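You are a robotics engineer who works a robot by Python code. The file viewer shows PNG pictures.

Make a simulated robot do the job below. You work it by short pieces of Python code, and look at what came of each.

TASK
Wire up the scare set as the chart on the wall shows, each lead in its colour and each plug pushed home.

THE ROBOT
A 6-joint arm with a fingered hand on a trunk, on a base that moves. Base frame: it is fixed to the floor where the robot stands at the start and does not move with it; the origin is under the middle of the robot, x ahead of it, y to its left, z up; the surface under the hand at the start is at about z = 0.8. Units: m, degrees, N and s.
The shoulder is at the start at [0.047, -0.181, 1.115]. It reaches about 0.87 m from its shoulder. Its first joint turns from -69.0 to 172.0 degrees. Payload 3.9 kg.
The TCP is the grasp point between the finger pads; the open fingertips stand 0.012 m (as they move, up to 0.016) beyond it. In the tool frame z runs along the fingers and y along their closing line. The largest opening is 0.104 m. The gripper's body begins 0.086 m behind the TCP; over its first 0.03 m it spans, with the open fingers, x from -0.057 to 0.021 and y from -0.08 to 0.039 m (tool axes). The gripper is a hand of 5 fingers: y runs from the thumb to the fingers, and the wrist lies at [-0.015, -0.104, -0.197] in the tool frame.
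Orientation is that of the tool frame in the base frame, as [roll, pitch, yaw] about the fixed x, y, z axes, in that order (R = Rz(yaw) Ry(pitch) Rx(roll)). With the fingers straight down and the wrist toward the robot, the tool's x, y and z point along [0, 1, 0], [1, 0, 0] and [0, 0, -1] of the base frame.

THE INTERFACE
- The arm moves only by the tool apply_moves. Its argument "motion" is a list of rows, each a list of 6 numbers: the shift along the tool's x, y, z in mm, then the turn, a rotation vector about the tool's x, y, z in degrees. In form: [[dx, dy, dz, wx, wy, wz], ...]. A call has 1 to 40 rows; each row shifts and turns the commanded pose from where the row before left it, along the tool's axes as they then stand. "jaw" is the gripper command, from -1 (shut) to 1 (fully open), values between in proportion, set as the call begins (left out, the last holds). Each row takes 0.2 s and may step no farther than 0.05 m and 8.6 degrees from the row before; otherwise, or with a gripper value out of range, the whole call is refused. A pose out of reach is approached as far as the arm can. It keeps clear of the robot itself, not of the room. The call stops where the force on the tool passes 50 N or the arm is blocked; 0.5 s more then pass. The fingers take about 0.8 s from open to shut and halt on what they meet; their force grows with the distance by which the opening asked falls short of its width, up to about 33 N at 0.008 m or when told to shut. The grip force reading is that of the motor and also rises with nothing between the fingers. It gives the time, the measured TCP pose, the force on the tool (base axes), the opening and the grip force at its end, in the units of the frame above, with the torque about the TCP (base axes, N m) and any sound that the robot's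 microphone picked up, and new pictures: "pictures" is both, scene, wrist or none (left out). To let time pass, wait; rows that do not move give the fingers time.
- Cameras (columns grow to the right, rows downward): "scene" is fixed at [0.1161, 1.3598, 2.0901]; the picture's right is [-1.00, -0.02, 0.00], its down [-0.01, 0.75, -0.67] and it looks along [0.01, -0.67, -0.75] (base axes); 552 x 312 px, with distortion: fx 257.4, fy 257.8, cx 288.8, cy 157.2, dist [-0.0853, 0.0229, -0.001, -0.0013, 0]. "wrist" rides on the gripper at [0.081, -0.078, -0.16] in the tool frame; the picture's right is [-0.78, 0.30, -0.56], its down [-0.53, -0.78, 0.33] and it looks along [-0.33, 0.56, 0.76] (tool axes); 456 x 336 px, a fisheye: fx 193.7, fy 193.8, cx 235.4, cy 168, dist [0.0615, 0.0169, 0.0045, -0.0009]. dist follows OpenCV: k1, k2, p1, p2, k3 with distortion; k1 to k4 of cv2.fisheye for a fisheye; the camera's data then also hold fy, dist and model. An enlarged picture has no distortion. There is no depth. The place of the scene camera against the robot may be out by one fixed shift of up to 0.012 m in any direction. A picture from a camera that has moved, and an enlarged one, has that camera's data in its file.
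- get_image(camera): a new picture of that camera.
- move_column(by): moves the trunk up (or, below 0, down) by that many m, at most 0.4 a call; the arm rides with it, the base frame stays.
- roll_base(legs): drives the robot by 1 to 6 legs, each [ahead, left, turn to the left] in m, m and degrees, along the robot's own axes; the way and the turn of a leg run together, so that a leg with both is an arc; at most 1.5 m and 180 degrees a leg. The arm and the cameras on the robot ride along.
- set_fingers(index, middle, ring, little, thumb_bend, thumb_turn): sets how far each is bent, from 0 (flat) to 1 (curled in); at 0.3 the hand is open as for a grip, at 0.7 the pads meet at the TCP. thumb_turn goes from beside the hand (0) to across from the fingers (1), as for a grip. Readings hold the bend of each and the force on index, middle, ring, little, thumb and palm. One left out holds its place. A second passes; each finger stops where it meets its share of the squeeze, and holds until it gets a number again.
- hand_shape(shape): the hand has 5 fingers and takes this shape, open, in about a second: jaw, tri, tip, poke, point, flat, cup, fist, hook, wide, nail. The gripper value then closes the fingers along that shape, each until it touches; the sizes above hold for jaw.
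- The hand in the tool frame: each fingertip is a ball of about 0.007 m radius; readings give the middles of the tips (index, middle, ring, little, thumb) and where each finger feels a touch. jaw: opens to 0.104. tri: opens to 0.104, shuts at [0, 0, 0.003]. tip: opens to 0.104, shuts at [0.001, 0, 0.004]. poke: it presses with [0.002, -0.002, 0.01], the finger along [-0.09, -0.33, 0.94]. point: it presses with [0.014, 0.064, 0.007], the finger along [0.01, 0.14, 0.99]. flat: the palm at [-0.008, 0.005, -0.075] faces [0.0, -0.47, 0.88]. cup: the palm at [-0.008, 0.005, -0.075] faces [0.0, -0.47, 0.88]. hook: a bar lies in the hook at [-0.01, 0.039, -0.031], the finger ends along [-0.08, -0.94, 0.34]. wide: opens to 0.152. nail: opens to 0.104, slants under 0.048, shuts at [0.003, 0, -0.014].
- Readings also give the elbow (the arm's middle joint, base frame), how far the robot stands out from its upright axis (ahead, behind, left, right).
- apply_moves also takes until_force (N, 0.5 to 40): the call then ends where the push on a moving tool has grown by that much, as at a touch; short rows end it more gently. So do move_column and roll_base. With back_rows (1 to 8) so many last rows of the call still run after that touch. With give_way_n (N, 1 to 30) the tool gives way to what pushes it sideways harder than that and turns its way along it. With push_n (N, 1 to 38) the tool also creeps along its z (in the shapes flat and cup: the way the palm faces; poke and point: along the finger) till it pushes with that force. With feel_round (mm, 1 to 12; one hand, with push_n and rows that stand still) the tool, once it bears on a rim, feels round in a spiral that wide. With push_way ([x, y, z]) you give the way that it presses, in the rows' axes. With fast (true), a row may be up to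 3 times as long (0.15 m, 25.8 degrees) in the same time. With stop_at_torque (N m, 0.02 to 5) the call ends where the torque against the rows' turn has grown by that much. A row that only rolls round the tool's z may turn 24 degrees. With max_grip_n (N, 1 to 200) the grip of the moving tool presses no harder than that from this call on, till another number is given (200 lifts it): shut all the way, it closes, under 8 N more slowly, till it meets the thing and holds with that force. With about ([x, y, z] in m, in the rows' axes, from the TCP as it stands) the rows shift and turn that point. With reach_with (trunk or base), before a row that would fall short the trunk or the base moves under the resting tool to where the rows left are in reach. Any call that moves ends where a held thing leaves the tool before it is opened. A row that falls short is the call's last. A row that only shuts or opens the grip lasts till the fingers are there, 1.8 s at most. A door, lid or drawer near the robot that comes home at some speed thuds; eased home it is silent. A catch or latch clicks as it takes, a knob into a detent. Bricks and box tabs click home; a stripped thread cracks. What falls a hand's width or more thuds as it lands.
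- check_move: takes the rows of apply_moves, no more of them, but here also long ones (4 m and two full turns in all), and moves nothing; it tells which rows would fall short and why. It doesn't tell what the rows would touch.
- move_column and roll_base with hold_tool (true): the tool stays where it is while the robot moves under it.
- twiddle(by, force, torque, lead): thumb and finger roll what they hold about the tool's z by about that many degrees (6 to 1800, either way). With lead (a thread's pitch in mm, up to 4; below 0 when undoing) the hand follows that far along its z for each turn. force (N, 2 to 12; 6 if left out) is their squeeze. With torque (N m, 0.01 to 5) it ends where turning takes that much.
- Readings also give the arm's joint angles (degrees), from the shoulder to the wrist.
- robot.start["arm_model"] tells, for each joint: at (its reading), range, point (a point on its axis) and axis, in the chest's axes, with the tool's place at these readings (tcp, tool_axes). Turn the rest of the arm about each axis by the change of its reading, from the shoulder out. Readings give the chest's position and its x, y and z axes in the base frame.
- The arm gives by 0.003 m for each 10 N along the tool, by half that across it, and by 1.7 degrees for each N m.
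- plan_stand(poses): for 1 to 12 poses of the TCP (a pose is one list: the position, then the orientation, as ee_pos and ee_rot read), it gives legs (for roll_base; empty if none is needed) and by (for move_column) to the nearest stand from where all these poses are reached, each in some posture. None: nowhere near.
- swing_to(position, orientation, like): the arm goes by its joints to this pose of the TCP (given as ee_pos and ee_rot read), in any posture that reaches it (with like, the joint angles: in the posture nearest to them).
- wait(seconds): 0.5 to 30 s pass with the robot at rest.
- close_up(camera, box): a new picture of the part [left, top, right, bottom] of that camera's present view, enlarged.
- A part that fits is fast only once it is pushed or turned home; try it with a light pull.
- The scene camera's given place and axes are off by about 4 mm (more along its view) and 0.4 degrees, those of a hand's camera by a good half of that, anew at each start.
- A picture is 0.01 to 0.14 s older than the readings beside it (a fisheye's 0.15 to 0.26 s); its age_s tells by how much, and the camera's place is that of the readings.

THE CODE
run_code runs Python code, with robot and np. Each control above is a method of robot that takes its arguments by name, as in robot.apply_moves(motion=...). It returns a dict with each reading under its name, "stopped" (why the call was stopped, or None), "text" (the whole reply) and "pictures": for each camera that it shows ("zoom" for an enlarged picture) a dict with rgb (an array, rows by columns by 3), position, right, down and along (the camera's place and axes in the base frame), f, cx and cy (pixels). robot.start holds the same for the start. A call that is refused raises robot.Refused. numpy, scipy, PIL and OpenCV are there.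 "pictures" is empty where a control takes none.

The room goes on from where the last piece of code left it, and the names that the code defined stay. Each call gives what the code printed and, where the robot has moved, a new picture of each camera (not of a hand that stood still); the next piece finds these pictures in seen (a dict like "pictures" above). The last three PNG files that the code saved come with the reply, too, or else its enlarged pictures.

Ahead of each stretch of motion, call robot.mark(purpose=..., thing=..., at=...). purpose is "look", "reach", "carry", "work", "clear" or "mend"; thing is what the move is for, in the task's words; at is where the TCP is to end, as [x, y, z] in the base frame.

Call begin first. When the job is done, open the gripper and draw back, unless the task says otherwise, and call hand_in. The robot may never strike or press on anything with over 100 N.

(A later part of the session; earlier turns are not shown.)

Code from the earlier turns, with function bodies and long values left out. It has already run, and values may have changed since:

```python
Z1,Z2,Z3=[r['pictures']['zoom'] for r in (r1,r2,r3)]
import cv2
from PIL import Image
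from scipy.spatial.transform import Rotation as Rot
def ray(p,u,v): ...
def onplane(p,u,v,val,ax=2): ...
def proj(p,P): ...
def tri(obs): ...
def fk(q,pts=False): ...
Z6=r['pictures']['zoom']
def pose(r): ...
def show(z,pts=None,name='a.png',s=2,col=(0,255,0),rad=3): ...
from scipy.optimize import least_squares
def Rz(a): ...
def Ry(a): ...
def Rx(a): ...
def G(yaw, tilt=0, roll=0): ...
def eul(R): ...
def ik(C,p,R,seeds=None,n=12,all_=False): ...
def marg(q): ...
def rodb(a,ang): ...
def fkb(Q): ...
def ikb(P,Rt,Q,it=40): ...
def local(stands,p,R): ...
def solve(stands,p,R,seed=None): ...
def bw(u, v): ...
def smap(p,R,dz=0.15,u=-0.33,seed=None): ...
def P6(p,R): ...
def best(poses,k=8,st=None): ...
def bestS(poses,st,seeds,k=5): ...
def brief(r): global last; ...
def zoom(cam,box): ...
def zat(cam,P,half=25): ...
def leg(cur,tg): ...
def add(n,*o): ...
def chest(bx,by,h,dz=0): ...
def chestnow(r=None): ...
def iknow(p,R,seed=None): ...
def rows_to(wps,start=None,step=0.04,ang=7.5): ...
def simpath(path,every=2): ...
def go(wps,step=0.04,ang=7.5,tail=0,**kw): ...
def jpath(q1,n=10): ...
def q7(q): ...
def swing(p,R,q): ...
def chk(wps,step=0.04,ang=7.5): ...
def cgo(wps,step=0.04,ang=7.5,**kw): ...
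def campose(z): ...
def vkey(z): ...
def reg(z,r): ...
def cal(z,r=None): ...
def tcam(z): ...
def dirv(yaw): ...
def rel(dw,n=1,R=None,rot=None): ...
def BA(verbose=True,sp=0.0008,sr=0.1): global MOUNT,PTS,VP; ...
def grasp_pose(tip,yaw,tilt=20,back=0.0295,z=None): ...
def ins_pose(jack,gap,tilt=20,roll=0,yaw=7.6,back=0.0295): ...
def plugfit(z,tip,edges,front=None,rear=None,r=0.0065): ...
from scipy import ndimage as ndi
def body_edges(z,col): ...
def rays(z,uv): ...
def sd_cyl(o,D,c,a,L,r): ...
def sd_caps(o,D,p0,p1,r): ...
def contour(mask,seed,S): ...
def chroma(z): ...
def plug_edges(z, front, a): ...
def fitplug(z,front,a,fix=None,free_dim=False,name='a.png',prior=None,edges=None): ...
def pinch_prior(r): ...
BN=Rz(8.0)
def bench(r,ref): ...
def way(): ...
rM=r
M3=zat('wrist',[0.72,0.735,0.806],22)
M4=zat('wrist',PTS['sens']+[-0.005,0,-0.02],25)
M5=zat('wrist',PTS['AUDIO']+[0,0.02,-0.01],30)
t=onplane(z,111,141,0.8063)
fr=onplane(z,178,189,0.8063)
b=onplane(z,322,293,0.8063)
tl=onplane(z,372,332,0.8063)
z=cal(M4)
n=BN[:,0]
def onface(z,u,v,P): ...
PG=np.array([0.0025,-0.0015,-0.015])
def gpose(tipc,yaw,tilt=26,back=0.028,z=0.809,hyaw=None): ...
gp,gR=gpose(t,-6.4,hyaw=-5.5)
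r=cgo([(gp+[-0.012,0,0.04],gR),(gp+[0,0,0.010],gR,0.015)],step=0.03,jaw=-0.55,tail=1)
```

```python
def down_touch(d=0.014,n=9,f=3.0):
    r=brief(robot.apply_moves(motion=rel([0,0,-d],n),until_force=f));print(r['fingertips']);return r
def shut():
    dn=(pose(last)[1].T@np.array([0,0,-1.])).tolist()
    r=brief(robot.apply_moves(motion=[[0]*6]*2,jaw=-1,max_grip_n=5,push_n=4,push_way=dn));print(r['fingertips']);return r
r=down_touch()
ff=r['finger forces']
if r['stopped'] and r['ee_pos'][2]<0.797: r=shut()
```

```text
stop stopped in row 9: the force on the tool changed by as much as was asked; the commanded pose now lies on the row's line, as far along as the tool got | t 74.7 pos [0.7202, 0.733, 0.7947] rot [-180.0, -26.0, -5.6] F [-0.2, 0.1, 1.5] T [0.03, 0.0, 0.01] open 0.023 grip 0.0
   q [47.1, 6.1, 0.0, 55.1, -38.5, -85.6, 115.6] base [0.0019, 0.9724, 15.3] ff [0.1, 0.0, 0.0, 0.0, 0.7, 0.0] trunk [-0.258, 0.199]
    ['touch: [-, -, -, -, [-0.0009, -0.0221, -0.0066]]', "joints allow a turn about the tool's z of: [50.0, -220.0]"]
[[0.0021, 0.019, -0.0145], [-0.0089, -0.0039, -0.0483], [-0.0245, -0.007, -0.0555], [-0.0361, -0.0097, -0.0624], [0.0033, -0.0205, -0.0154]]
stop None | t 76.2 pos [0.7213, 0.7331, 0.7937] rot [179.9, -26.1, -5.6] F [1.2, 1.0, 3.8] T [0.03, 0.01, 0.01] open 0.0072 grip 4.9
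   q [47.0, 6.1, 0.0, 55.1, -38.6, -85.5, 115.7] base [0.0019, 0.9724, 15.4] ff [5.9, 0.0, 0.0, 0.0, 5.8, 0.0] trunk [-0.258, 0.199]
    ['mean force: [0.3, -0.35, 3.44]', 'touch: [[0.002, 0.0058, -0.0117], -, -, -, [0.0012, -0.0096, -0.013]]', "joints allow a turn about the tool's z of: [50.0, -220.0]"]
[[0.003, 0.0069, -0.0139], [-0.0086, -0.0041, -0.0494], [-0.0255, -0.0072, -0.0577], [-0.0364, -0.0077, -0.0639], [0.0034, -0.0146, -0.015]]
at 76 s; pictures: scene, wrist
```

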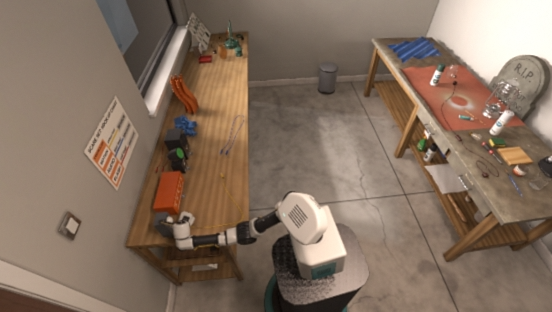

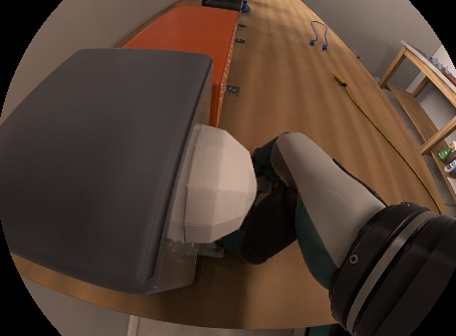

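```python
TIPt=np.array([0.003,-0.003,-0.011])+0.0295*np.array([np.cos(np.radians(26)),0,np.sin(np.radians(26))])
def tip_pose(jack,gap,R,tipt,yaw=8.0): return np.array(jack)-gap*dirv(yaw)-R@tipt
RS=G(8,26,-35);pS=tip_pose(PTS['sens'],0.02,RS,TIPt)
p,R=pose(last)
wps=[(p+[-0.008,0,0.012],R,0.008),(p+[-0.03,0.005,0.04],G(0,26,-8)),(pS,RS)]
rows,path=rows_to(wps,step=0.02,ang=6);simpath(path,2)
robot.mark(purpose='carry',thing='yellow lead plug',at=pS.tolist())
r=cgo(wps,step=0.02,ang=6,jaw=-1,max_grip_n=20,tail=1);print(r['fingertips']);rO=r
O1=zat('wrist',PTS['sens']-0.03*dirv(8),42);O2=zat('scene',PTS['sens']+[-0.015,-0.01,0.01],15);O3=zat('wrist',PTS['sens']-0.041*dirv(8),30)
```

```text
0 [0.717 0.733 0.8  ] [ 47.   6.  56. -38. -86. 115.] 0.0 elbow z 0.921
2 [0.702 0.736 0.82 ] [ 44.   5.  64. -42. -89. 109.] 0.0 elbow z 0.907
4 [0.692 0.743 0.836] [ 41.   3.  68. -52. -87. 104.] 0.0 elbow z 0.894
6 [0.693 0.753 0.84 ] [ 39.   0.  65. -64. -82. 105.] 0.0 elbow z 0.888
8 [0.693 0.762 0.845] [ 37.  -1.  61. -76. -78. 106.] 0.0 elbow z 0.882
stop None | t 78.7 pos [0.6942, 0.7621, 0.8425] rot [141.8, -20.8, 23.9] F [0.8, -0.2, 0.5] T [0.04, 0.02, 0.04] open 0.0042 grip 8.9
   q [36.9, -1.3, 0.0, 61.7, -76.5, -77.6, 105.8] base [0.0019, 0.9724, 15.4] ff [9.9, 0.0, 0.0, 0.1, 9.1, 0.1] trunk [-0.258, 0.199]
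    ['touch: [[0.0025, 0.0021, -0.0112], -, -, -, [0.0029, -0.0087, -0.0118]]', "joints allow a turn about the tool's z of: [70.0, -260.0]"]
   err mm [ 0.7 -0.2 -2.3] deg [-0.34  0.12  0.17]
[[0.0044, 0.0076, -0.0132], [-0.0079, -0.0026, -0.0586], [-0.0253, -0.0046, -0.0659], [-0.0371, -0.0051, -0.0693], [0.0029, -0.0139, -0.0146]]
at 79 s; pictures: scene, wrist, 191_zoom.png, 193_zoom.png, 195_zoom.png
```

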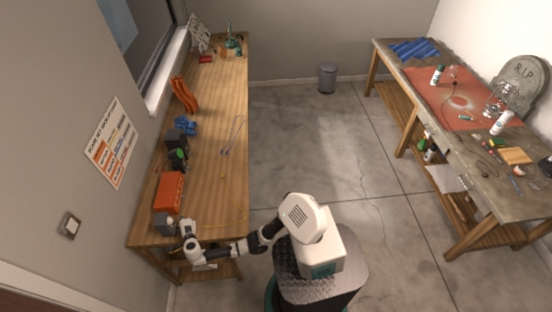

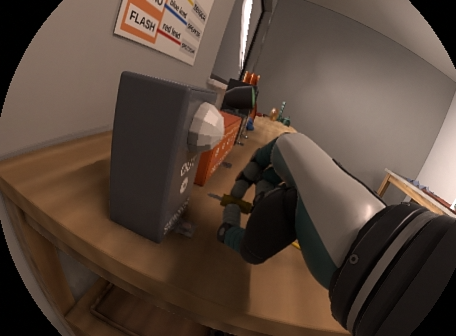

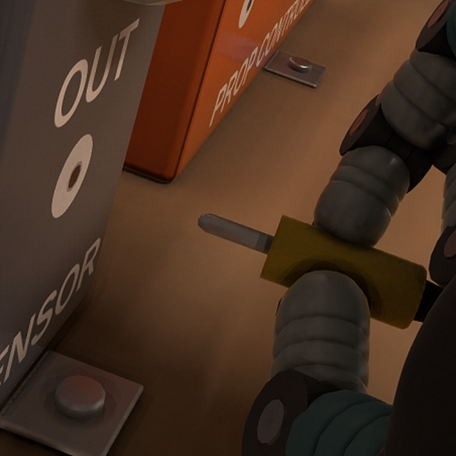

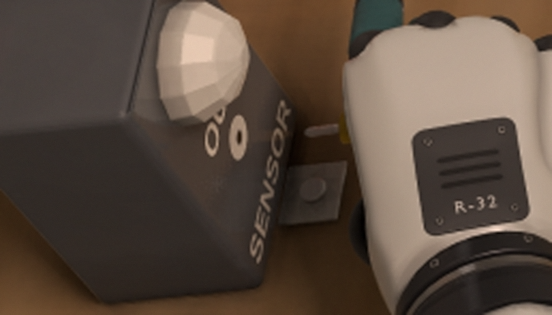

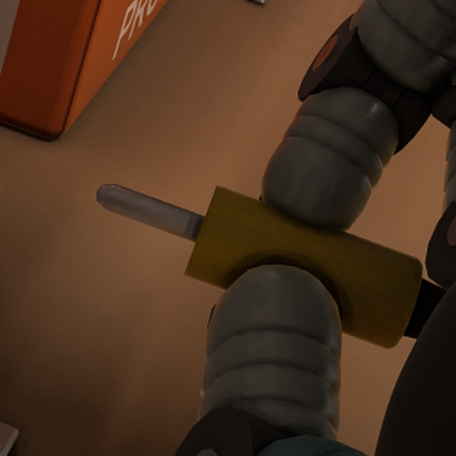

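```python
def blob(z,u,v,w=30,frac=0.5):
    # centre of the white ring (filled) near u,v
    g=z['rgb'].astype(float).min(2);S=4
    x0,y0=max(0,int(u-w)),max(0,int(v-w));g=cv2.resize(g[y0:int(v+w),x0:int(u+w)],None,fx=S,fy=S,interpolation=cv2.INTER_CUBIC)
    th=np.median(g)+frac*(np.percentile(g,99)-np.median(g))
    lab,n=ndi.label(g>th);best=None
    for l in range(1,n+1):
        m=lab==l
        if m.sum()<30*S: continue
        pts=np.argwhere(m)[:,::-1].astype(np.int32);h=cv2.convexHull(pts);M=cv2.moments(h)
        if M['m00']==0: continue
        c=np.array([(M['m10']/M['m00']+.5)/S-.5+x0,(M['m01']/M['m00']+.5)/S-.5+y0]);d=np.hypot(*(c-[u,v]))
        if best is None or d<best[0]: best=(d,c)
    return best[1]
def shifted(z,uv,P):
    o,d=ray(z,*uv);w=np.array(P)-o;y=dict(z);y['position']=o+(w-d*(w@d));return y
def crop(z,u,v,w=40,s=6,name='a.png',marks=()):
    x0,y0=int(u-w),int(v-w*0.6)
    im=z['rgb'][max(y0,0):int(v+w*0.6),max(x0,0):int(u+w)].astype(float);x0=max(x0,0);y0=max(y0,0)
    im=np.clip(im*230/np.percentile(im,99.5),0,255).astype(np.uint8)
    im=cv2.resize(im,None,fx=s,fy=s,interpolation=cv2.INTER_CUBIC)
    for (a,b) in marks: cv2.drawMarker(im,(int((a-x0+.5)*s),int((b-y0+.5)*s)),(0,255,0),cv2.MARKER_CROSS,9,1)
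    Image.fromarray(im).save(name);print(name,'origin',x0,y0,'scale',s)
jw=blob(O1,73,176,52);js=blob(O2,239,137,28);print(jw,js)
reg(O1,rO);add('sens',(O1,*jw));add('senstab',(O1,80,392));add('ctltab',(O1,301,62))
BA(['sens','senstab','yBtip'])
crop(O2,285,135,70,6,'a.png',[js,(304,132),(340,129.5)])
crop(O3,160,225,100,5,'b.png',[(96,190),(217,185),(185,273)])
print(O2['f'],O3['f'])
```

```text
[ 71.6315 175.553 ] [237.8393 136.9396]
mount [-2.25  1.26  0.01 -0.19  0.17 -0.15] +- [0.57 0.57 0.74 0.08 0.06 0.07] rms 0.77 worst [('spottab', 4, 2.1), ('yAtip', 1, 2.0), ('spottab', 5, 2.0)]
sens [0.7397 0.7776 0.8506] [0.6 0.6 0.9]
senstab [0.7278 0.7759 0.8051] [0.6 0.5 0.9]
yBtip [0.5655 0.3812 0.806 ] [0.4 0.6 1. ]
a.png origin 215 93 scale 6
b.png origin 60 165 scale 5
3613.6 1417.6
at 79 s; pictures: a.png, b.png
```

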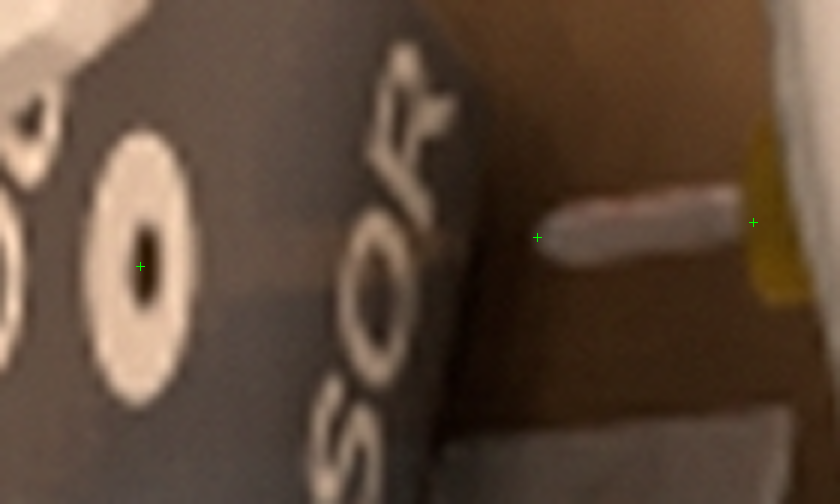

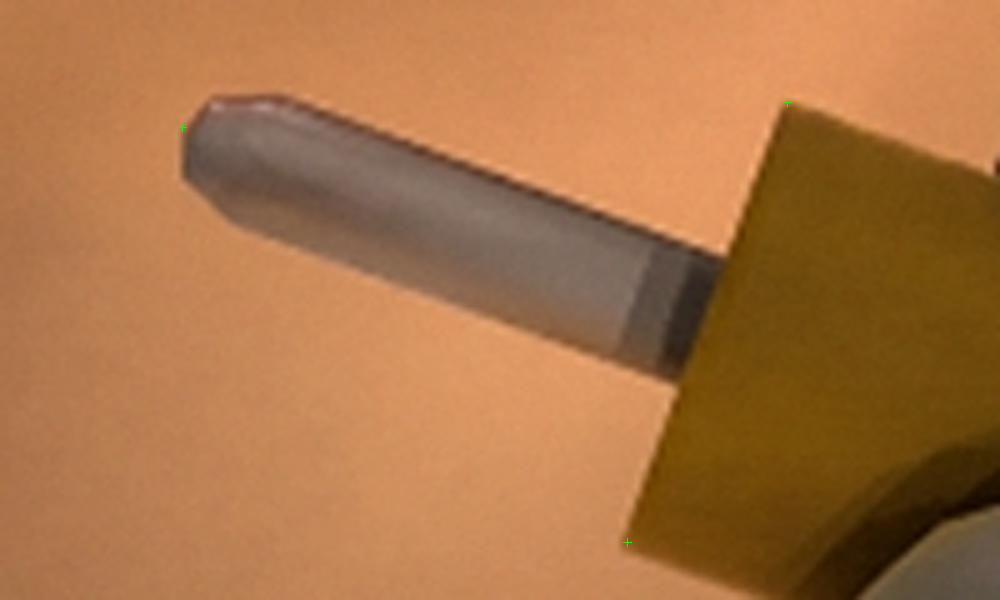

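```python
def stereo(jack,zw_j,jw,zw,tw,bw_,zs,js,ts,bs):
    W=cal(zw);Wj=cal(zw_j)
    o,d=ray(Wj,*jw);Jk=o+d*((jack-o)@d)
    Sx=shifted(zs,js,Jk)
    T,e=tri([(W,*tw),(Sx,*ts)])
    n1=np.cross(ray(W,*tw)[1],ray(W,*bw_)[1]);n2=np.cross(ray(Sx,*ts)[1],ray(Sx,*bs)[1]);a=np.cross(n1,n2);a/=np.linalg.norm(a);a*=np.sign(a[0])
    print('jack-tip (bench, mm)',(BN.T@(Jk-T)*1000).round(2),'res',e,'axis yaw,pitch',np.degrees(np.arctan2(a[1],a[0])).round(1),np.degrees(np.arcsin(a[2])).round(1))
    c,M=MOUNT[:2];Rw=np.array([W['right'],W['down'],W['along']]).T@M.T;pw=W['position']-Rw@c
    print('tip in tool',Rw.T@(T-pw),'axis in tool',Rw.T@a)
    return Jk,T,a
Jk,T,a=stereo(PTS['sens'],O1,jw,O3,(96.1,191.1),(199.7,228.9),O2,js,(304.2,132),(338.7,128.0))
a26=np.array([np.cos(np.radians(26)),0,np.sin(np.radians(26))])
f,a_,_=fitplug(tcam(O3),[0.015,-0.003,-0.004],a26,name='a.png',prior=pinch_prior(rO))
```

```text
jack-tip (bench, mm) [24.7  -1.96 -1.86] res [0.0001, 0.0001] axis yaw,pitch 8.6 0.2
tip in tool [ 0.0271 -0.0039 -0.0024] axis in tool [ 0.9027 -0.0013  0.4302]
front [ 0.0134 -0.0027 -0.0058] tip [ 0.026  -0.0025  0.0003] axis [0.9002 0.0138 0.4352] inl 115 319 59 118
at 79 s; pictures: a.png
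```

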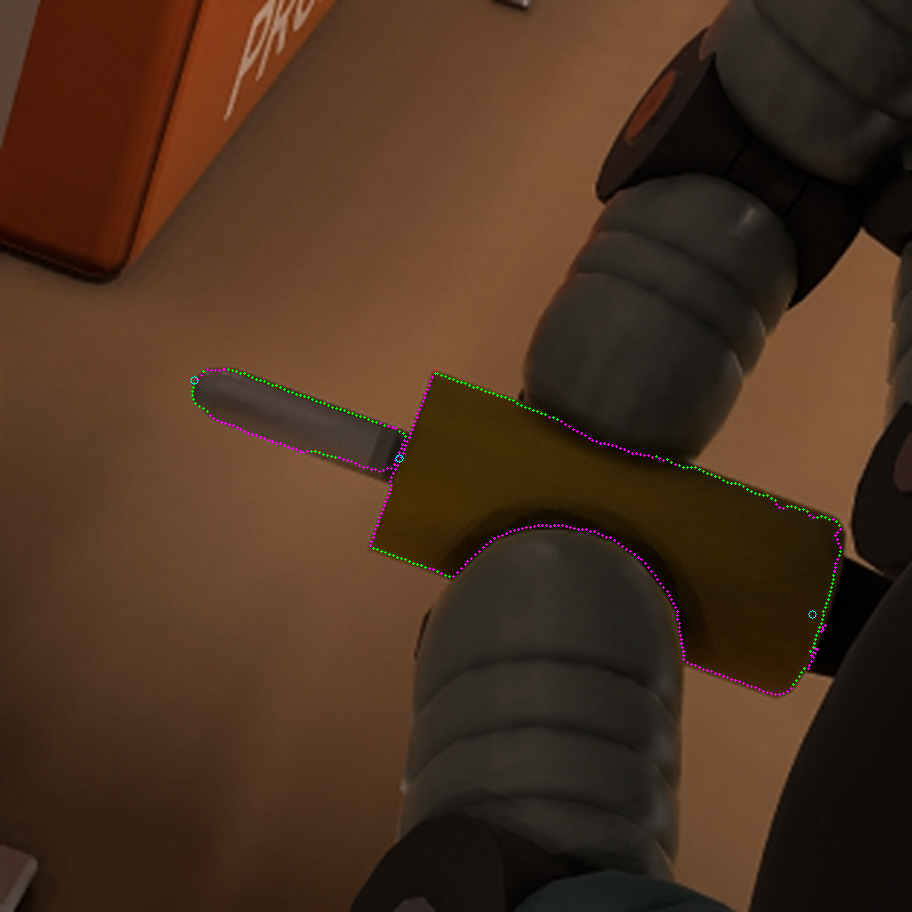

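```python
d=BN@[0.0217,-0.00196,-0.00186]
robot.mark(purpose='carry',thing='yellow lead plug',at=(np.array(last['ee_pos'])+d).tolist())
r=brief(robot.apply_moves(motion=rel(d,3)+[[0]*6]));rP=r
P1=zat('wrist',PTS['sens']-0.008*dirv(8),25);P2=zat('scene',PTS['sens']+[-0.015,-0.01,0.01],15)
u,v=proj(cal(P1),PTS['sens']);crop(P1,u+45,v+15,100,5,'a.png');crop(P2,265,135,50,10,'b.png')
```

```text
stop None | t 79.9 pos [0.7145, 0.7632, 0.8411] rot [141.9, -20.8, 23.9] F [0.8, -0.2, 0.4] T [0.01, -0.01, 0.01] open 0.0042 grip 9.6
   q [41.0, -0.6, 0.0, 54.4, -76.5, -76.6, 108.9] base [0.0019, 0.9724, 15.4] ff [10.0, 0.1, 0.0, 0.0, 9.2, 0.0] trunk [-0.258, 0.199]
    ['touch: [[0.0032, 0.0027, -0.0118], -, -, -, [0.0031, -0.0075, -0.0115]]', "joints allow a turn about the tool's z of: [60.0, -270.0]"]
a.png origin 84 158 scale 5
b.png origin 215 105 scale 10
at 80 s; pictures: scene, wrist, a.png, b.png
```

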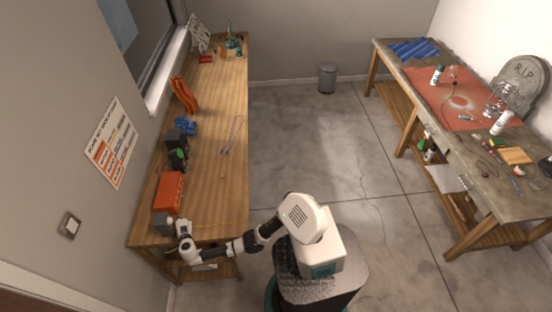

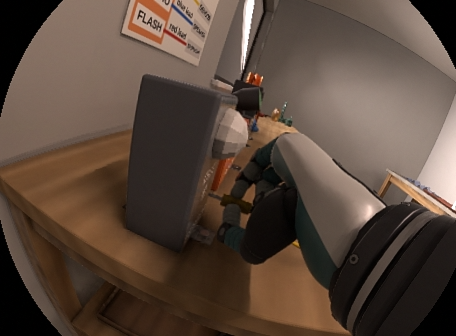

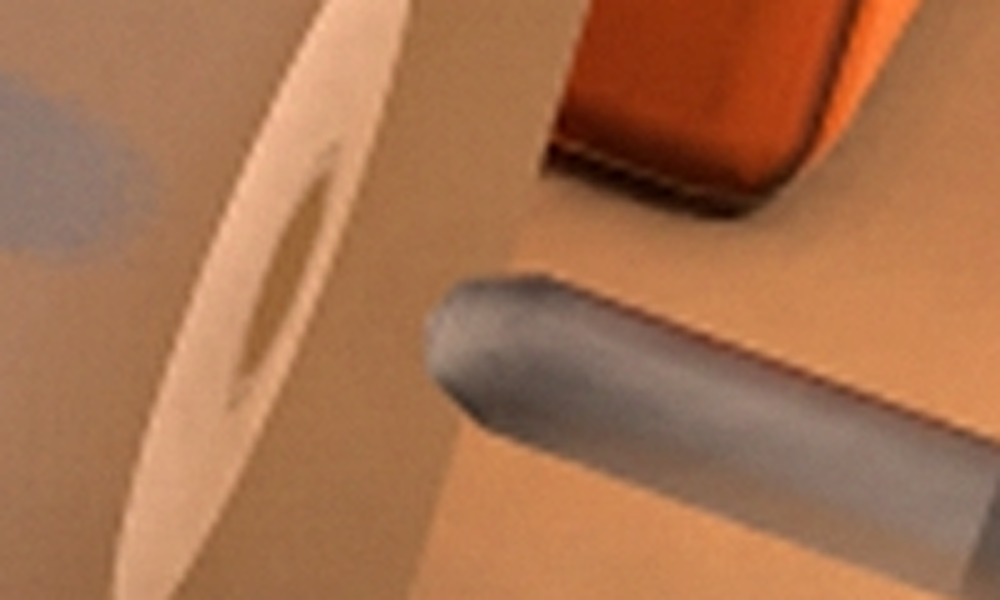

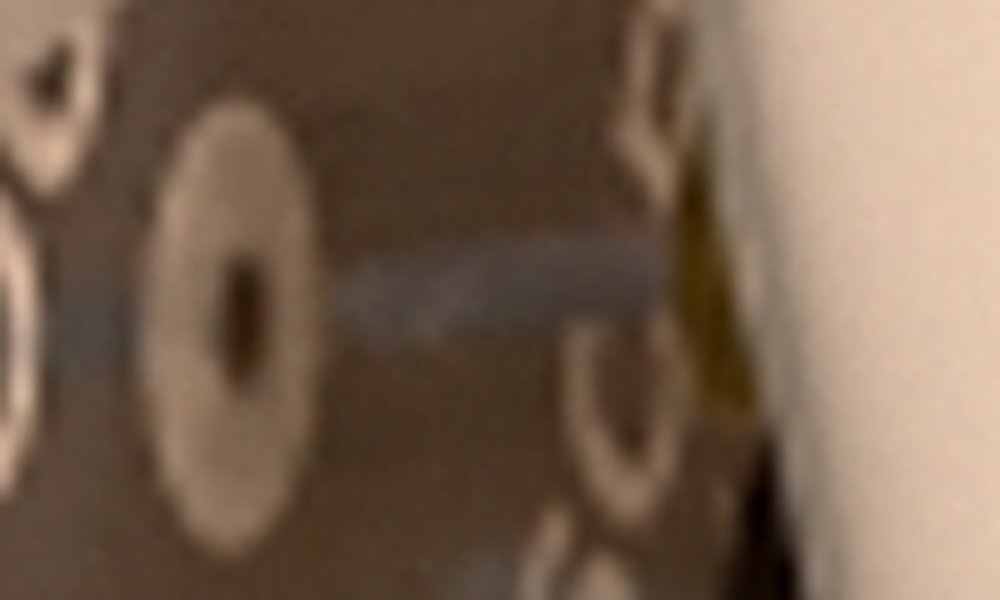

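```python
robot.mark(purpose='work',thing='yellow plug into SENSOR jack',at=(np.array(last['ee_pos'])+BN@[0.018,0,0]).tolist())
r=brief(robot.apply_moves(motion=rel(BN@[0.019,0,0],12),until_force=6));print(bench(r,rP),r['fingertips'])
P3=zat('wrist',PTS['sens']-0.012*dirv(8),32);P4=zat('scene',PTS['sens']+[-0.015,-0.01,0.01],15)
```

```text
stop stopped in row 9: the force on the tool changed by as much as was asked; the commanded pose now lies on the row's line, as far along as the tool got | t 82.3 pos [0.7245, 0.7645, 0.8409] rot [141.9, -20.9, 23.9] F [-0.4, 0.0, 0.4] T [-0.02, -0.02, 0.0] open 0.0034 grip 20.2
   q [42.9, -0.4, 0.0, 51.1, -76.7, -76.2, 110.3] base [0.002, 0.9724, 15.4] ff [19.2, 0.0, 0.2, 0.1, 17.6, 0.1] trunk [-0.258, 0.199]
    ['touch: [[0.0032, 0.0033, -0.0108], -, -, -, [0.0031, -0.0084, -0.0116]]', "joints allow a turn about the tool's z of: [60.0, -240.0]"]
(array([10.1, -0.1, -0.2]), array([-0.4,  0.1,  0.4])) [[0.0044, 0.0076, -0.0132], [-0.0079, -0.0026, -0.0586], [-0.0253, -0.0046, -0.0659], [-0.0371, -0.0051, -0.0693], [0.0017, -0.0136, -0.0147]]
at 82 s; pictures: scene, wrist, 205_zoom.png, 207_zoom.png
```

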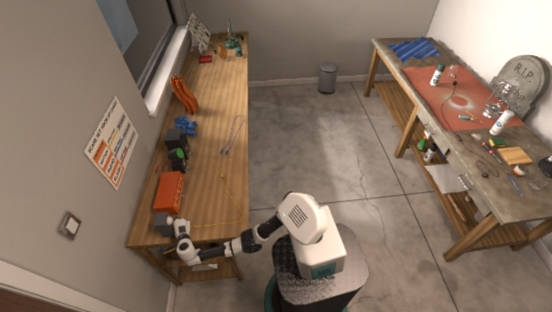

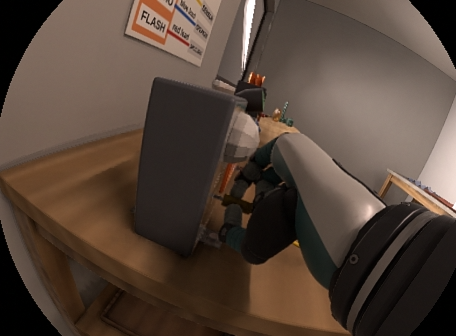

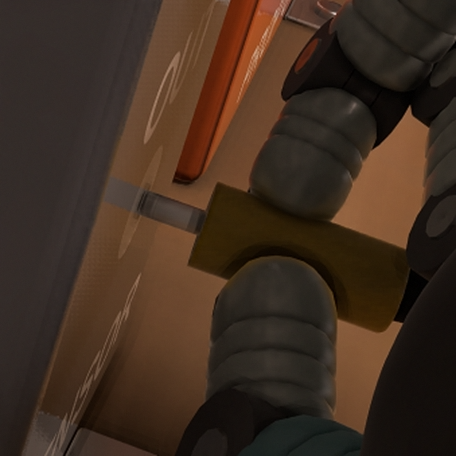

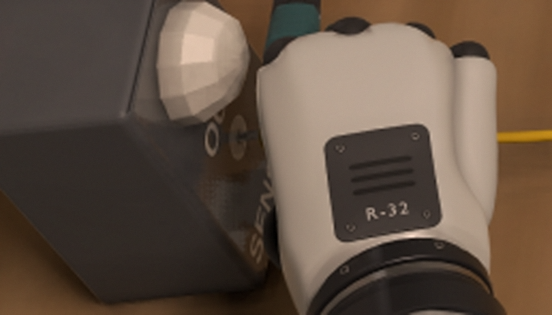

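```python
r=brief(robot.apply_moves(motion=rel(BN@[0.016,0,0],10),until_force=20));print(bench(r,rP),r['fingertips'])
P5=zat('wrist',PTS['sens']-0.012*dirv(8),32);P6=zat('scene',PTS['sens']+[-0.015,-0.01,0.01],15)
```

```text
stop stopped in row 10: the force on the tool changed by as much as was asked; the commanded pose now lies on the row's line, as far along as the tool got | t 85.0 pos [0.7309, 0.7658, 0.8418] rot [141.7, -21.2, 23.9] F [-9.3, -1.9, 1.4] T [0.09, -0.14, 0.04] open 0.0042 grip 19.9
   q [44.7, -0.4, 0.0, 47.6, -77.1, -75.9, 112.2] base [0.0021, 0.9724, 15.4] ff [22.2, 0.0, 0.0, 0.0, 20.7, 0.1] trunk [-0.258, 0.199]
    ['touch: [[0.0051, 0.0045, -0.0094], -, -, -, [0.0021, -0.0086, -0.012]]', "joints allow a turn about the tool's z of: [40.0, -230.0]"]
(array([16.6,  0.3,  0.7]), array([-9.5, -0.6,  1.4])) [[0.0038, 0.008, -0.0124], [-0.0079, -0.0026, -0.0586], [-0.0247, -0.0035, -0.0657], [-0.0371, -0.0051, -0.0693], [0.0011, -0.0112, -0.0163]]
at 85 s; pictures: scene, wrist, 211_zoom.png, 213_zoom.png
```

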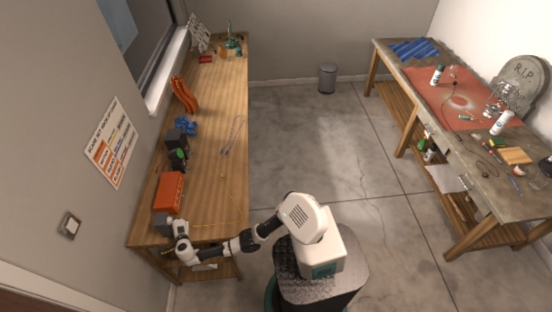

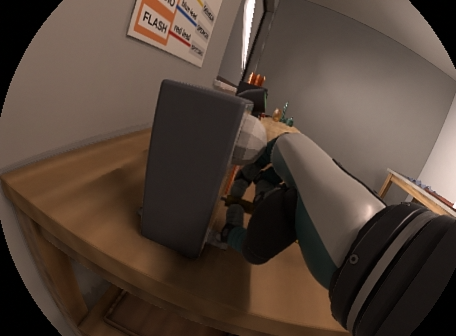

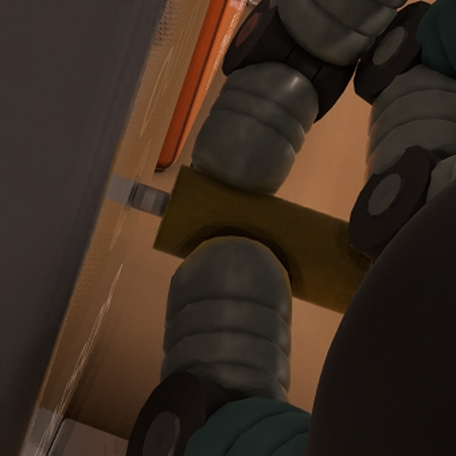

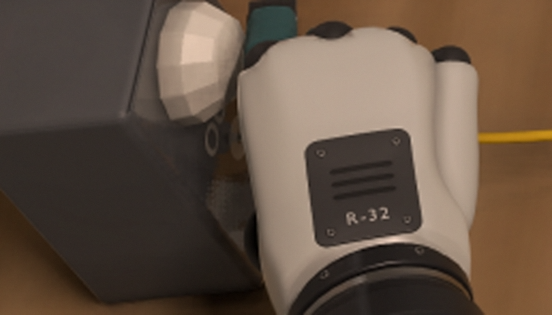

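```python
robot.mark(purpose='work',thing='yellow plug into SENSOR jack',at=(np.array(last['ee_pos'])+BN@[-0.009,0,0]).tolist())
r=brief(robot.apply_moves(motion=rel(BN@[-0.002,0,0],1)))
r=brief(robot.apply_moves(motion=[[0]*6],jaw=-0.6))
r=brief(robot.apply_moves(motion=rel(BN@[-0.009,0,0],2)+[[0]*6]));print(bench(r,rP),r['fingertips']);rQ=r
Q1=zat('wrist',PTS['sens']-0.018*dirv(8),32);Q2=zat('scene',PTS['sens']+[-0.015,-0.01,0.01],15)
```

```text
stop None | t 85.5 pos [0.7306, 0.7657, 0.8419] rot [141.8, -21.1, 24.0] F [-5.4, -0.4, 1.0] T [0.02, -0.09, 0.0] open 0.0041 grip 19.8
   q [44.5, -0.3, 0.0, 48.2, -76.9, -75.9, 111.8] base [0.0019, 0.9724, 15.4] ff [21.2, 0.0, 0.0, 0.1, 21.0, 0.1] trunk [-0.258, 0.199]
    ['touch: [[0.0049, 0.0036, -0.0098], -, -, -, [0.0021, -0.0082, -0.0125]]', "joints allow a turn about the tool's z of: [50.0, -230.0]"]
stop None | t 87.7 pos [0.731, 0.767, 0.8416] rot [141.9, -20.9, 23.9] F [0.8, -0.4, -0.4] T [-0.05, -0.01, 0.02] open 0.0225 grip 0.1
   q [44.3, -0.4, 0.0, 48.7, -76.9, -76.0, 111.3] base [0.0019, 0.9724, 15.4] ff [0.0, 0.0, 0.0, 0.0, 0.1, 0.0] trunk [-0.258, 0.199]
    ['mean force: [-0.78, -0.23, 0.5]', "joints allow a turn about the tool's z of: [50.0, -230.0]"]
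stop None | t 88.5 pos [0.7227, 0.7639, 0.8404] rot [141.9, -20.9, 23.9] F [-0.7, 0.1, 0.0] T [-0.03, 0.0, -0.04] open 0.0214 grip 0.0
   q [42.5, -0.4, 0.0, 51.7, -76.6, -76.2, 110.1] base [0.0019, 0.9724, 15.4] ff [0.0, 0.0, 0.1, 0.0, 0.0, 0.0] trunk [-0.258, 0.199]
    ["joints allow a turn about the tool's z of: [60.0, -240.0]"]
(array([ 8.2, -0.4, -0.7]), array([-0.7,  0.2,  0. ])) [[0.0029, 0.0177, -0.0139], [-0.0079, -0.0045, -0.0467], [-0.0249, -0.0074, -0.0551], [-0.0358, -0.0079, -0.0622], [0.0021, -0.0175, -0.0153]]
at 89 s; pictures: scene, wrist, 219_zoom.png, 221_zoom.png
```

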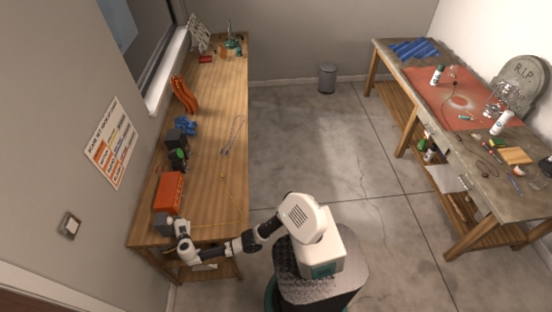

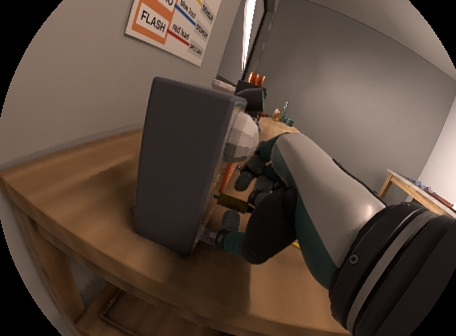

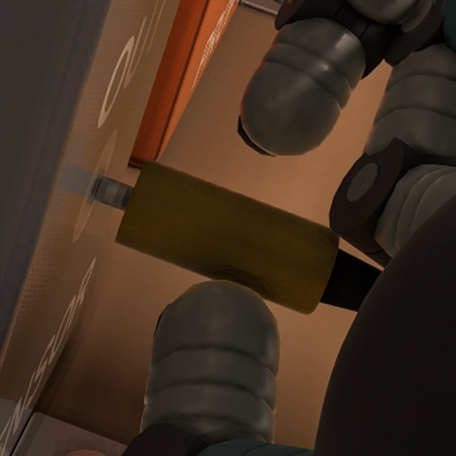

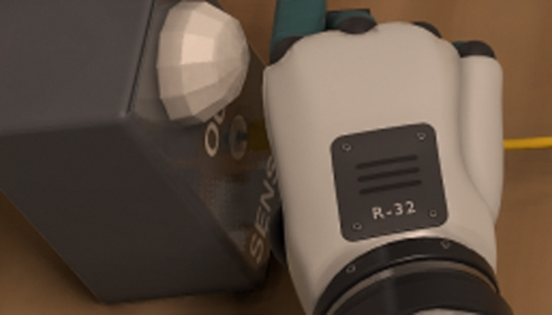

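```python
R=pose(last)[1]
r=brief(robot.apply_moves(motion=rel(R@(0.003*np.array([-0.438,0,0.899])+[0,-0.001,0])+BN@[-0.002,0,0],1)))
r=brief(robot.apply_moves(motion=[[0]*6]*3,jaw=-1,max_grip_n=200));print(bench(r,rP),r['fingertips']);rR=r
Q3=zat('wrist',PTS['sens']-0.018*dirv(8),32)
```

```text
stop None | t 89.1 pos [0.7204, 0.7637, 0.8384] rot [141.9, -20.9, 23.9] F [0.1, 0.6, 0.8] T [0.03, 0.05, -0.01] open 0.0214 grip 0.0
   q [42.0, -0.4, 0.0, 52.1, -76.6, -76.2, 110.2] base [0.0019, 0.9724, 15.4] ff [0.0, 0.4, 0.0, 0.0, 0.1, 0.0] trunk [-0.258, 0.199]
    ['touch: [-, [-0.0118, -0.0011, -0.0236], -, -, -]', "joints allow a turn about the tool's z of: [60.0, -250.0]"]
stop None | t 91.3 pos [0.7199, 0.7623, 0.8386] rot [141.9, -20.9, 23.9] F [-1.8, -1.5, 1.0] T [0.03, -0.06, 0.01] open 0.0037 grip 19.4
   q [42.0, -0.4, 0.0, 52.0, -76.7, -76.2, 110.3] base [0.0019, 0.9724, 15.3] ff [16.2, 0.0, 0.0, 0.1, 15.0, 0.0] trunk [-0.258, 0.199]
    ['mean force: [-0.73, -0.35, 0.44]', 'touch: [[0.0052, 0.0036, -0.0141], -, -, -, [0.0028, -0.0083, -0.0151]]', "joints allow a turn about the tool's z of: [60.0, -250.0]"]
(array([ 5.2, -1.6, -2.5]), array([-2. , -1.2,  1. ])) [[0.0048, 0.0083, -0.0135], [-0.0078, -0.0036, -0.0585], [-0.0252, -0.0063, -0.064], [-0.0366, -0.0062, -0.0699], [0.0028, -0.0132, -0.0146]]
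at 91 s; pictures: scene, wrist, 226_zoom.png
```

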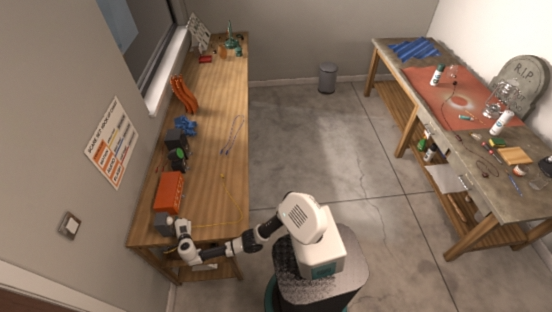

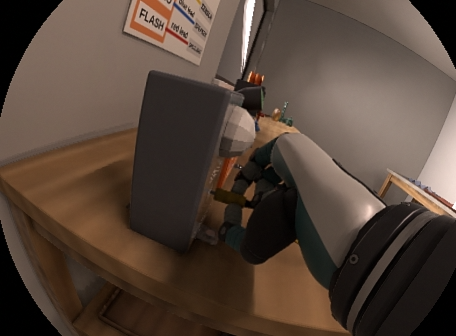

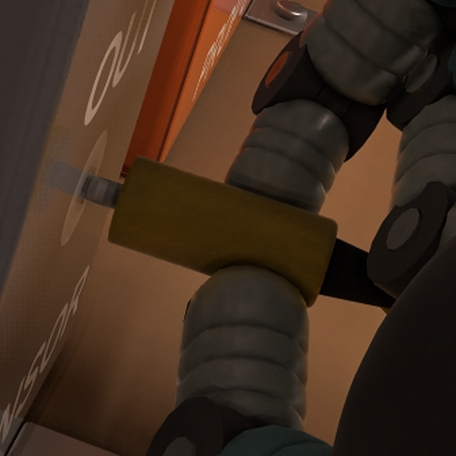

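```python
r=brief(robot.apply_moves(motion=rel(BN@[0.015,0,0],10),until_force=28));print(bench(r,rR),r['fingertips'])
Q4=zat('wrist',PTS['sens']-0.014*dirv(8),32)
```

```text
stop None | t 93.5 pos [0.7291, 0.7635, 0.834] rot [141.9, -20.9, 23.6] F [-16.0, -1.5, 0.7] T [0.05, -0.24, 0.06] open 0.0044 grip 33.5
   q [44.4, -0.1, 0.0, 47.2, -77.0, -75.8, 112.7] base [0.0018, 0.9724, 15.3] ff [27.7, 0.0, 0.1, 0.1, 28.6, 0.0] trunk [-0.258, 0.199]
    ['touch: [[0.0042, 0.0034, -0.0144], -, -, -, [0.0025, -0.0063, -0.0179]]', "joints allow a turn about the tool's z of: [40.0, -230.0]", 'heard: snap']
(array([ 9.3, -0.1, -4.6]), array([-16.1,   0.7,   0.7])) [[0.0036, 0.0076, -0.0133], [-0.0081, -0.002, -0.0594], [-0.0245, -0.0042, -0.0662], [-0.0368, -0.0061, -0.0705], [0.0021, -0.0114, -0.0173]]
at 94 s; pictures: scene, wrist, 230_zoom.png
```

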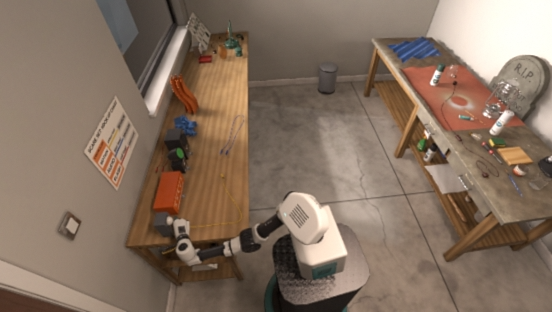

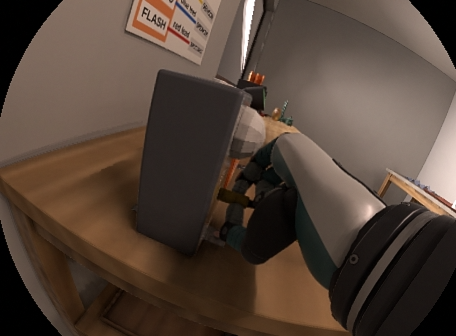

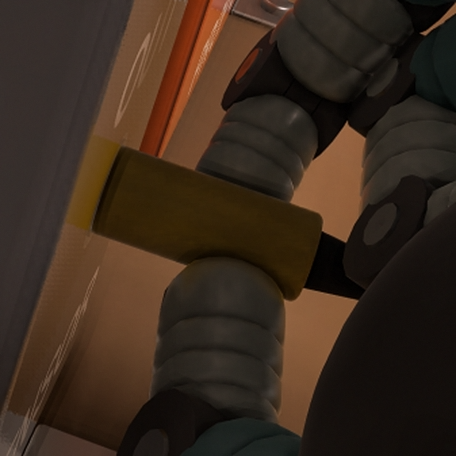

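```python
robot.mark(purpose='work',thing='yellow plug in SENSOR jack, light pull',at=(np.array(last['ee_pos'])+BN@[-0.003,0,0]).tolist())
r=brief(robot.apply_moves(motion=rel(BN@[-0.005,0,0],2)+[[0]*6]*2));print(bench(r,rR),r['fingertips'])
```

```text
stop None | t 94.4 pos [0.7286, 0.7634, 0.8339] rot [141.9, -20.9, 23.6] F [-9.5, -1.7, -0.2] T [0.03, -0.2, 0.08] open 0.0043 grip 33.5
   q [43.9, -0.1, 0.0, 48.1, -76.9, -75.8, 112.3] base [0.002, 0.9724, 15.4] ff [27.9, 0.0, 0.0, 0.1, 28.0, 0.1] trunk [-0.258, 0.199]
    ['mean force: [-9.77, -1.72, 0.13]', 'touch: [[0.0039, 0.0036, -0.0147], -, -, -, [0.0031, -0.0072, -0.0177]]', "joints allow a turn about the tool's z of: [50.0, -230.0]"]
(array([ 8.8, -0.1, -4.7]), array([-9.6, -0.4, -0.2])) [[0.0036, 0.0076, -0.0133], [-0.0081, -0.002, -0.0594], [-0.0245, -0.0042, -0.0662], [-0.0368, -0.0061, -0.0705], [0.0021, -0.0114, -0.0173]]
at 94 s; pictures: scene, wrist
```

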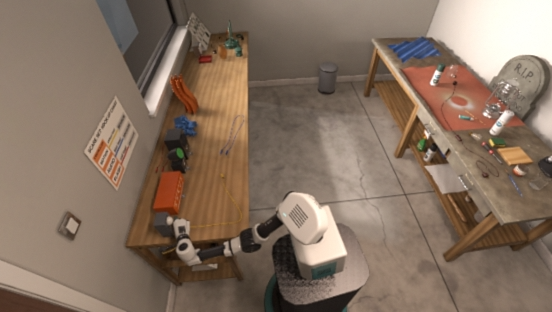

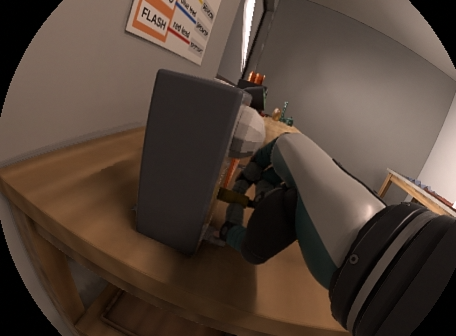

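```python
r=brief(robot.apply_moves(motion=rel(BN@[-0.009,0,0],4)+[[0]*6]*2,until_force=14));print(bench(r,rR),r['fingertips'])
Q5=zat('wrist',PTS['sens']-0.014*dirv(8),32)
```

```text
stop None | t 96.0 pos [0.7238, 0.7653, 0.837] rot [142.0, -20.8, 23.7] F [10.8, -1.3, -0.5] T [0.0, 0.1, -0.12] open 0.0027 grip 33.0
   q [42.5, -0.4, 0.0, 51.4, -76.6, -76.3, 110.5] base [0.002, 0.9724, 15.4] ff [27.6, 0.1, 0.0, 0.0, 26.1, 0.1] trunk [-0.258, 0.199]
    ['mean force: [9.6, -0.51, 0.28]', 'touch: [[0.0061, 0.0035, -0.0154], -, -, -, [0.0049, -0.0072, -0.0176]]', "joints allow a turn about the tool's z of: [60.0, -250.0]"]
(array([ 4.3,  2.4, -1.6]), array([10.5, -2.8, -0.5])) [[0.0036, 0.0076, -0.0133], [-0.0081, -0.002, -0.0594], [-0.0245, -0.0042, -0.0662], [-0.0368, -0.0061, -0.0705], [0.0043, -0.0117, -0.0151]]
at 96 s; pictures: scene, wrist, 236_zoom.png
```

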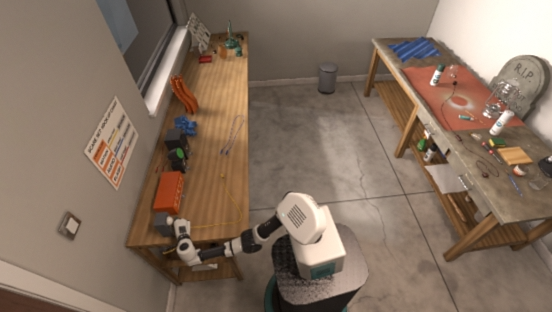

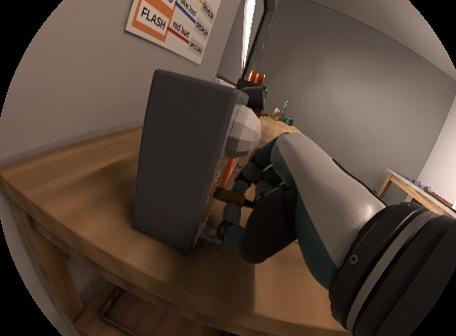

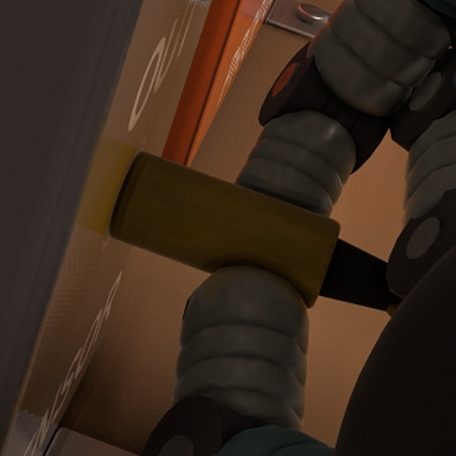

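```python
p,R=pose(last)
robot.mark(purpose='clear',thing='yellow plug in SENSOR jack',at=[0.675,0.765,0.875])
r=brief(robot.apply_moves(motion=[[0]*6],jaw=-0.55))
p,R=pose(last)
r=cgo([(p+R@[-0.003,0,-0.022],R,0.012),([0.67,0.76,0.885],G(3,26,-20))],step=0.03);rS=r
# scene camera offset from known points
SC=[(Z1,332,152,'spk'),(Z1,316,227.5,'spot'),(Z6,268,243,'STEP'),(Z6,278,196,'MOTION'),(Z6,287,150,'AUDIO'),(Z6,296,106,'FLASH'),(Z6,305,64,'STEADY'),(O2,*js,'sens'),(Z3,212.5,235,'bAtip'),(Z3,241.5,238,'bBtip'),(Z2,446.5,23,'yAtip'),(Z2,470.5,13,'yBtip')]
SP=[(z,u,v,PTS[n].copy()) for z,u,v,n in SC]
def scal_(z,x):
    y=dict(z);y['position']=np.array(z['position'])+x[:3]*1e-3;M=Rot.from_rotvec(np.radians(x[3:])).as_matrix()
    for k in('right','down','along'): y[k]=M@np.array(z[k])
    return y
def res(x):
    e=[]
    for z,u,v,P in SP:
        o,d=ray(scal_(z,x),u,v);e+=list(np.cross(d,P-o)/0.001)
    return np.r_[e,x[:3]/8,x[3:]/0.4]
s=least_squares(res,np.zeros(6));XS=s.x;print(XS,np.abs(s.fun[:-6]).max())
def scal(z): return scal_(z,XS)
R1=zat('scene',[0.55,0.43,0.806],25);R2=zat('wrist',PTS['sens']-0.014*dirv(8),32)
```

```text
stop None | t 98.6 pos [0.7254, 0.7658, 0.8369] rot [141.9, -20.9, 23.7] F [-0.6, 1.2, 1.3] T [-0.01, 0.04, 0.0] open 0.0244 grip 0.0
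   q [43.2, -0.4, 0.0, 49.7, -76.9, -76.1, 111.4] base [0.0019, 0.9724, 15.4] ff [0.0, 1.7, 0.1, 0.0, 0.0, 0.1] trunk [-0.258, 0.199]
    ['mean force: [-0.21, -0.49, 0.05]', 'touch: [-, [-0.0115, 0.0001, -0.0251], -, -, -]', "joints allow a turn about the tool's z of: [50.0, -240.0]"]
stop None | t 100.1 pos [0.667, 0.7592, 0.886] rot [158.0, -24.3, 12.8] F [0.6, 0.3, -0.3] T [0.02, -0.01, 0.02] open 0.0234 grip 0.0
   q [38.7, -1.2, 0.0, 77.2, -61.3, -90.1, 95.3] base [0.0019, 0.9724, 15.4] ff [0.1, 0.1, 0.0, 0.0, 0.1, 0.1] trunk [-0.258, 0.199]
    ["joints allow a turn about the tool's z of: [50.0, -200.0]"]
   err mm [-3.  -0.8  1. ] deg [0.03 0.03 0.35]
[ 0.5916 15.2733 -2.7897  0.0761  0.1972  0.0709] 1.3641149201910618
at 100 s; pictures: scene, wrist, 242_zoom.png, 244_zoom.png
```

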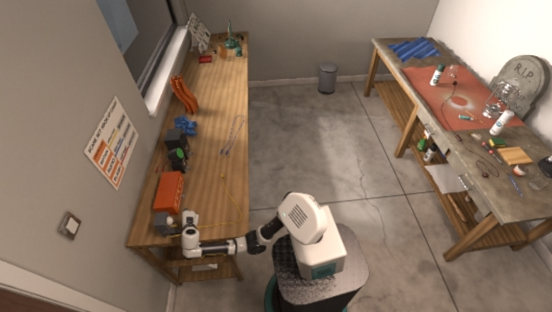

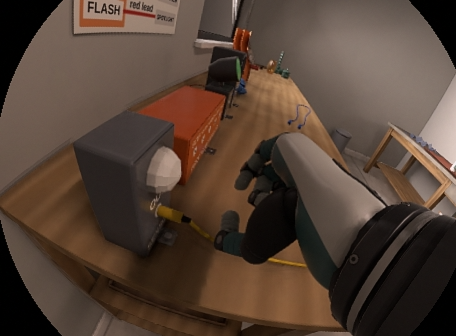

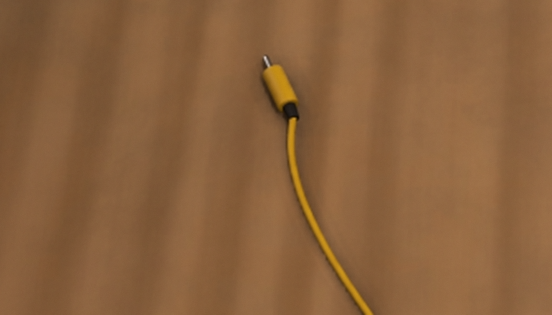

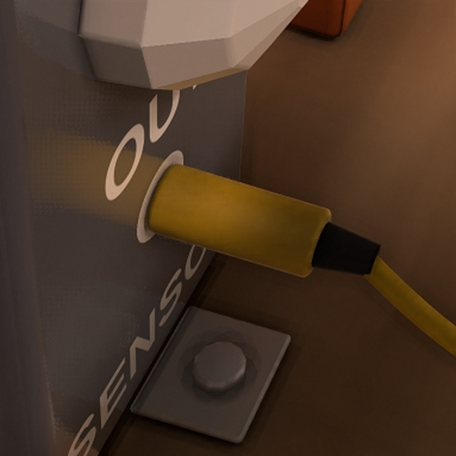

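```python
z=scal(R1);t=onplane(z,265.7,58,0.806);tl=onplane(z,292.5,116,0.806);yB=np.degrees(np.arctan2(*(t-tl)[[1,0]]));print(t,tl,np.linalg.norm(t-tl),yB)
TIPt=np.array([0.0295,-0.0035,0.0])
gp,gR=gpose(t,yB,tilt=26,back=0.029)
RM=G(7.7,26,35);pM=tip_pose(PTS['MOTION'],0.02,RM,TIPt,7.7)
wps=[([0.62,0.58,0.87],G(-25,26,0)),(gp+[0,0,0.035],gR),(gp+[0,0,0.010],gR,0.015)]
rows,path=rows_to(wps);simpath(path,2)
for rl in(25,35,45):
  RM=G(7.7,26,rl)
  for gap in (0.03,-0.014): print(rl,gap,iknow(tip_pose(PTS['MOTION'],gap,RM,TIPt,7.7),RM,[35,25,67,-17,-72,102])[:2])
```

```text
[0.5642 0.3796 0.806 ] [0.5406 0.4211 0.806 ] 0.047797044671637215 -60.3942275954055
0 [0.658 0.723 0.883] [ 39.   4.  78. -55. -94.  99.] 0.0 elbow z 0.887
2 [0.639 0.652 0.876] [  38.   14.   81.  -41. -103.  106.] 0.0 elbow z 0.893
4 [0.62 0.58 0.87] [  37.   25.   81.  -24. -110.  117.] 0.0 elbow z 0.908
6 [0.592 0.508 0.854] [  35.   33.   74.  -17. -112.  129.] 0.0 elbow z 0.923
8 [0.565 0.436 0.838] [  37.   39.   63.  -11. -111.  139.] 0.0 elbow z 0.945
10 [0.551 0.4   0.817] [  40.   40.   52.  -10. -107.  143.] 0.0 elbow z 0.957
11 [0.551 0.4   0.804] [  40.   40.   50.  -10. -105.  144.] 0.0 elbow z 0.955
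25 0.03 (array([ 41.,  36.,  71.,  18., -87.,  98.]), np.float64(0.0))
25 -0.014 (array([ 54.,  31.,  52.,  11., -80.,  92.]), np.float64(0.0))
35 0.03 (array([ 43.,  39.,  67.,  30., -87.,  98.]), np.float64(0.0))
35 -0.014 (array([ 58.,  33.,  45.,  21., -81.,  90.]), np.float64(0.0))
45 0.03 (array([ 46.,  42.,  61.,  41., -87.,  96.]), np.float64(0.0))
45 -0.014 (array([ 66.,  35.,  32.,  29., -79.,  85.]), np.float64(0.0))
at 100 s; pictures: none, as the robot has not moved
```

```python
robot.mark(purpose='reach',thing='yellow lead, second plug',at=gp.tolist())
r=cgo(wps,jaw=-0.55,tail=1);print(r['fingertips']);rT=r
T1=zat('wrist',t-0.018*dirv(yB),33)
def plug_on_table(z,tc,yaw,name='a.png'):
    a=dirv(yaw)
    f,a,_=fitplug(z,np.array(tc)-0.0125*a,a,prior=lambda f,a:[(f[2]-0.806)*1e4,a[2]*1e3],name=name)
    return f,np.degrees(np.arctan2(a[1],a[0]))
```

```text
stop None | t 102.8 pos [0.5462, 0.3991, 0.8024] rot [-179.9, -26.0, -60.8] F [-0.4, 0.1, -0.6] T [0.01, -0.01, 0.0] open 0.0234 grip 0.0
   q [37.2, 40.4, 0.0, 54.0, -8.5, -107.4, 145.0] base [0.0019, 0.9724, 15.3] ff [0.1, 0.0, 0.1, 0.0, 0.0, 0.0] trunk [-0.258, 0.199]
    ["joints allow a turn about the tool's z of: [30.0, -100.0]"]
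   err mm [-4.5 -1.2 -2. ] deg [ 0.04 -0.08 -0.36]
[[0.0031, 0.0193, -0.0126], [-0.0087, -0.0049, -0.046], [-0.0249, -0.0071, -0.0559], [-0.0358, -0.0081, -0.0618], [0.0015, -0.0194, -0.0147]]
at 103 s; pictures: scene, wrist, 249_zoom.png
```

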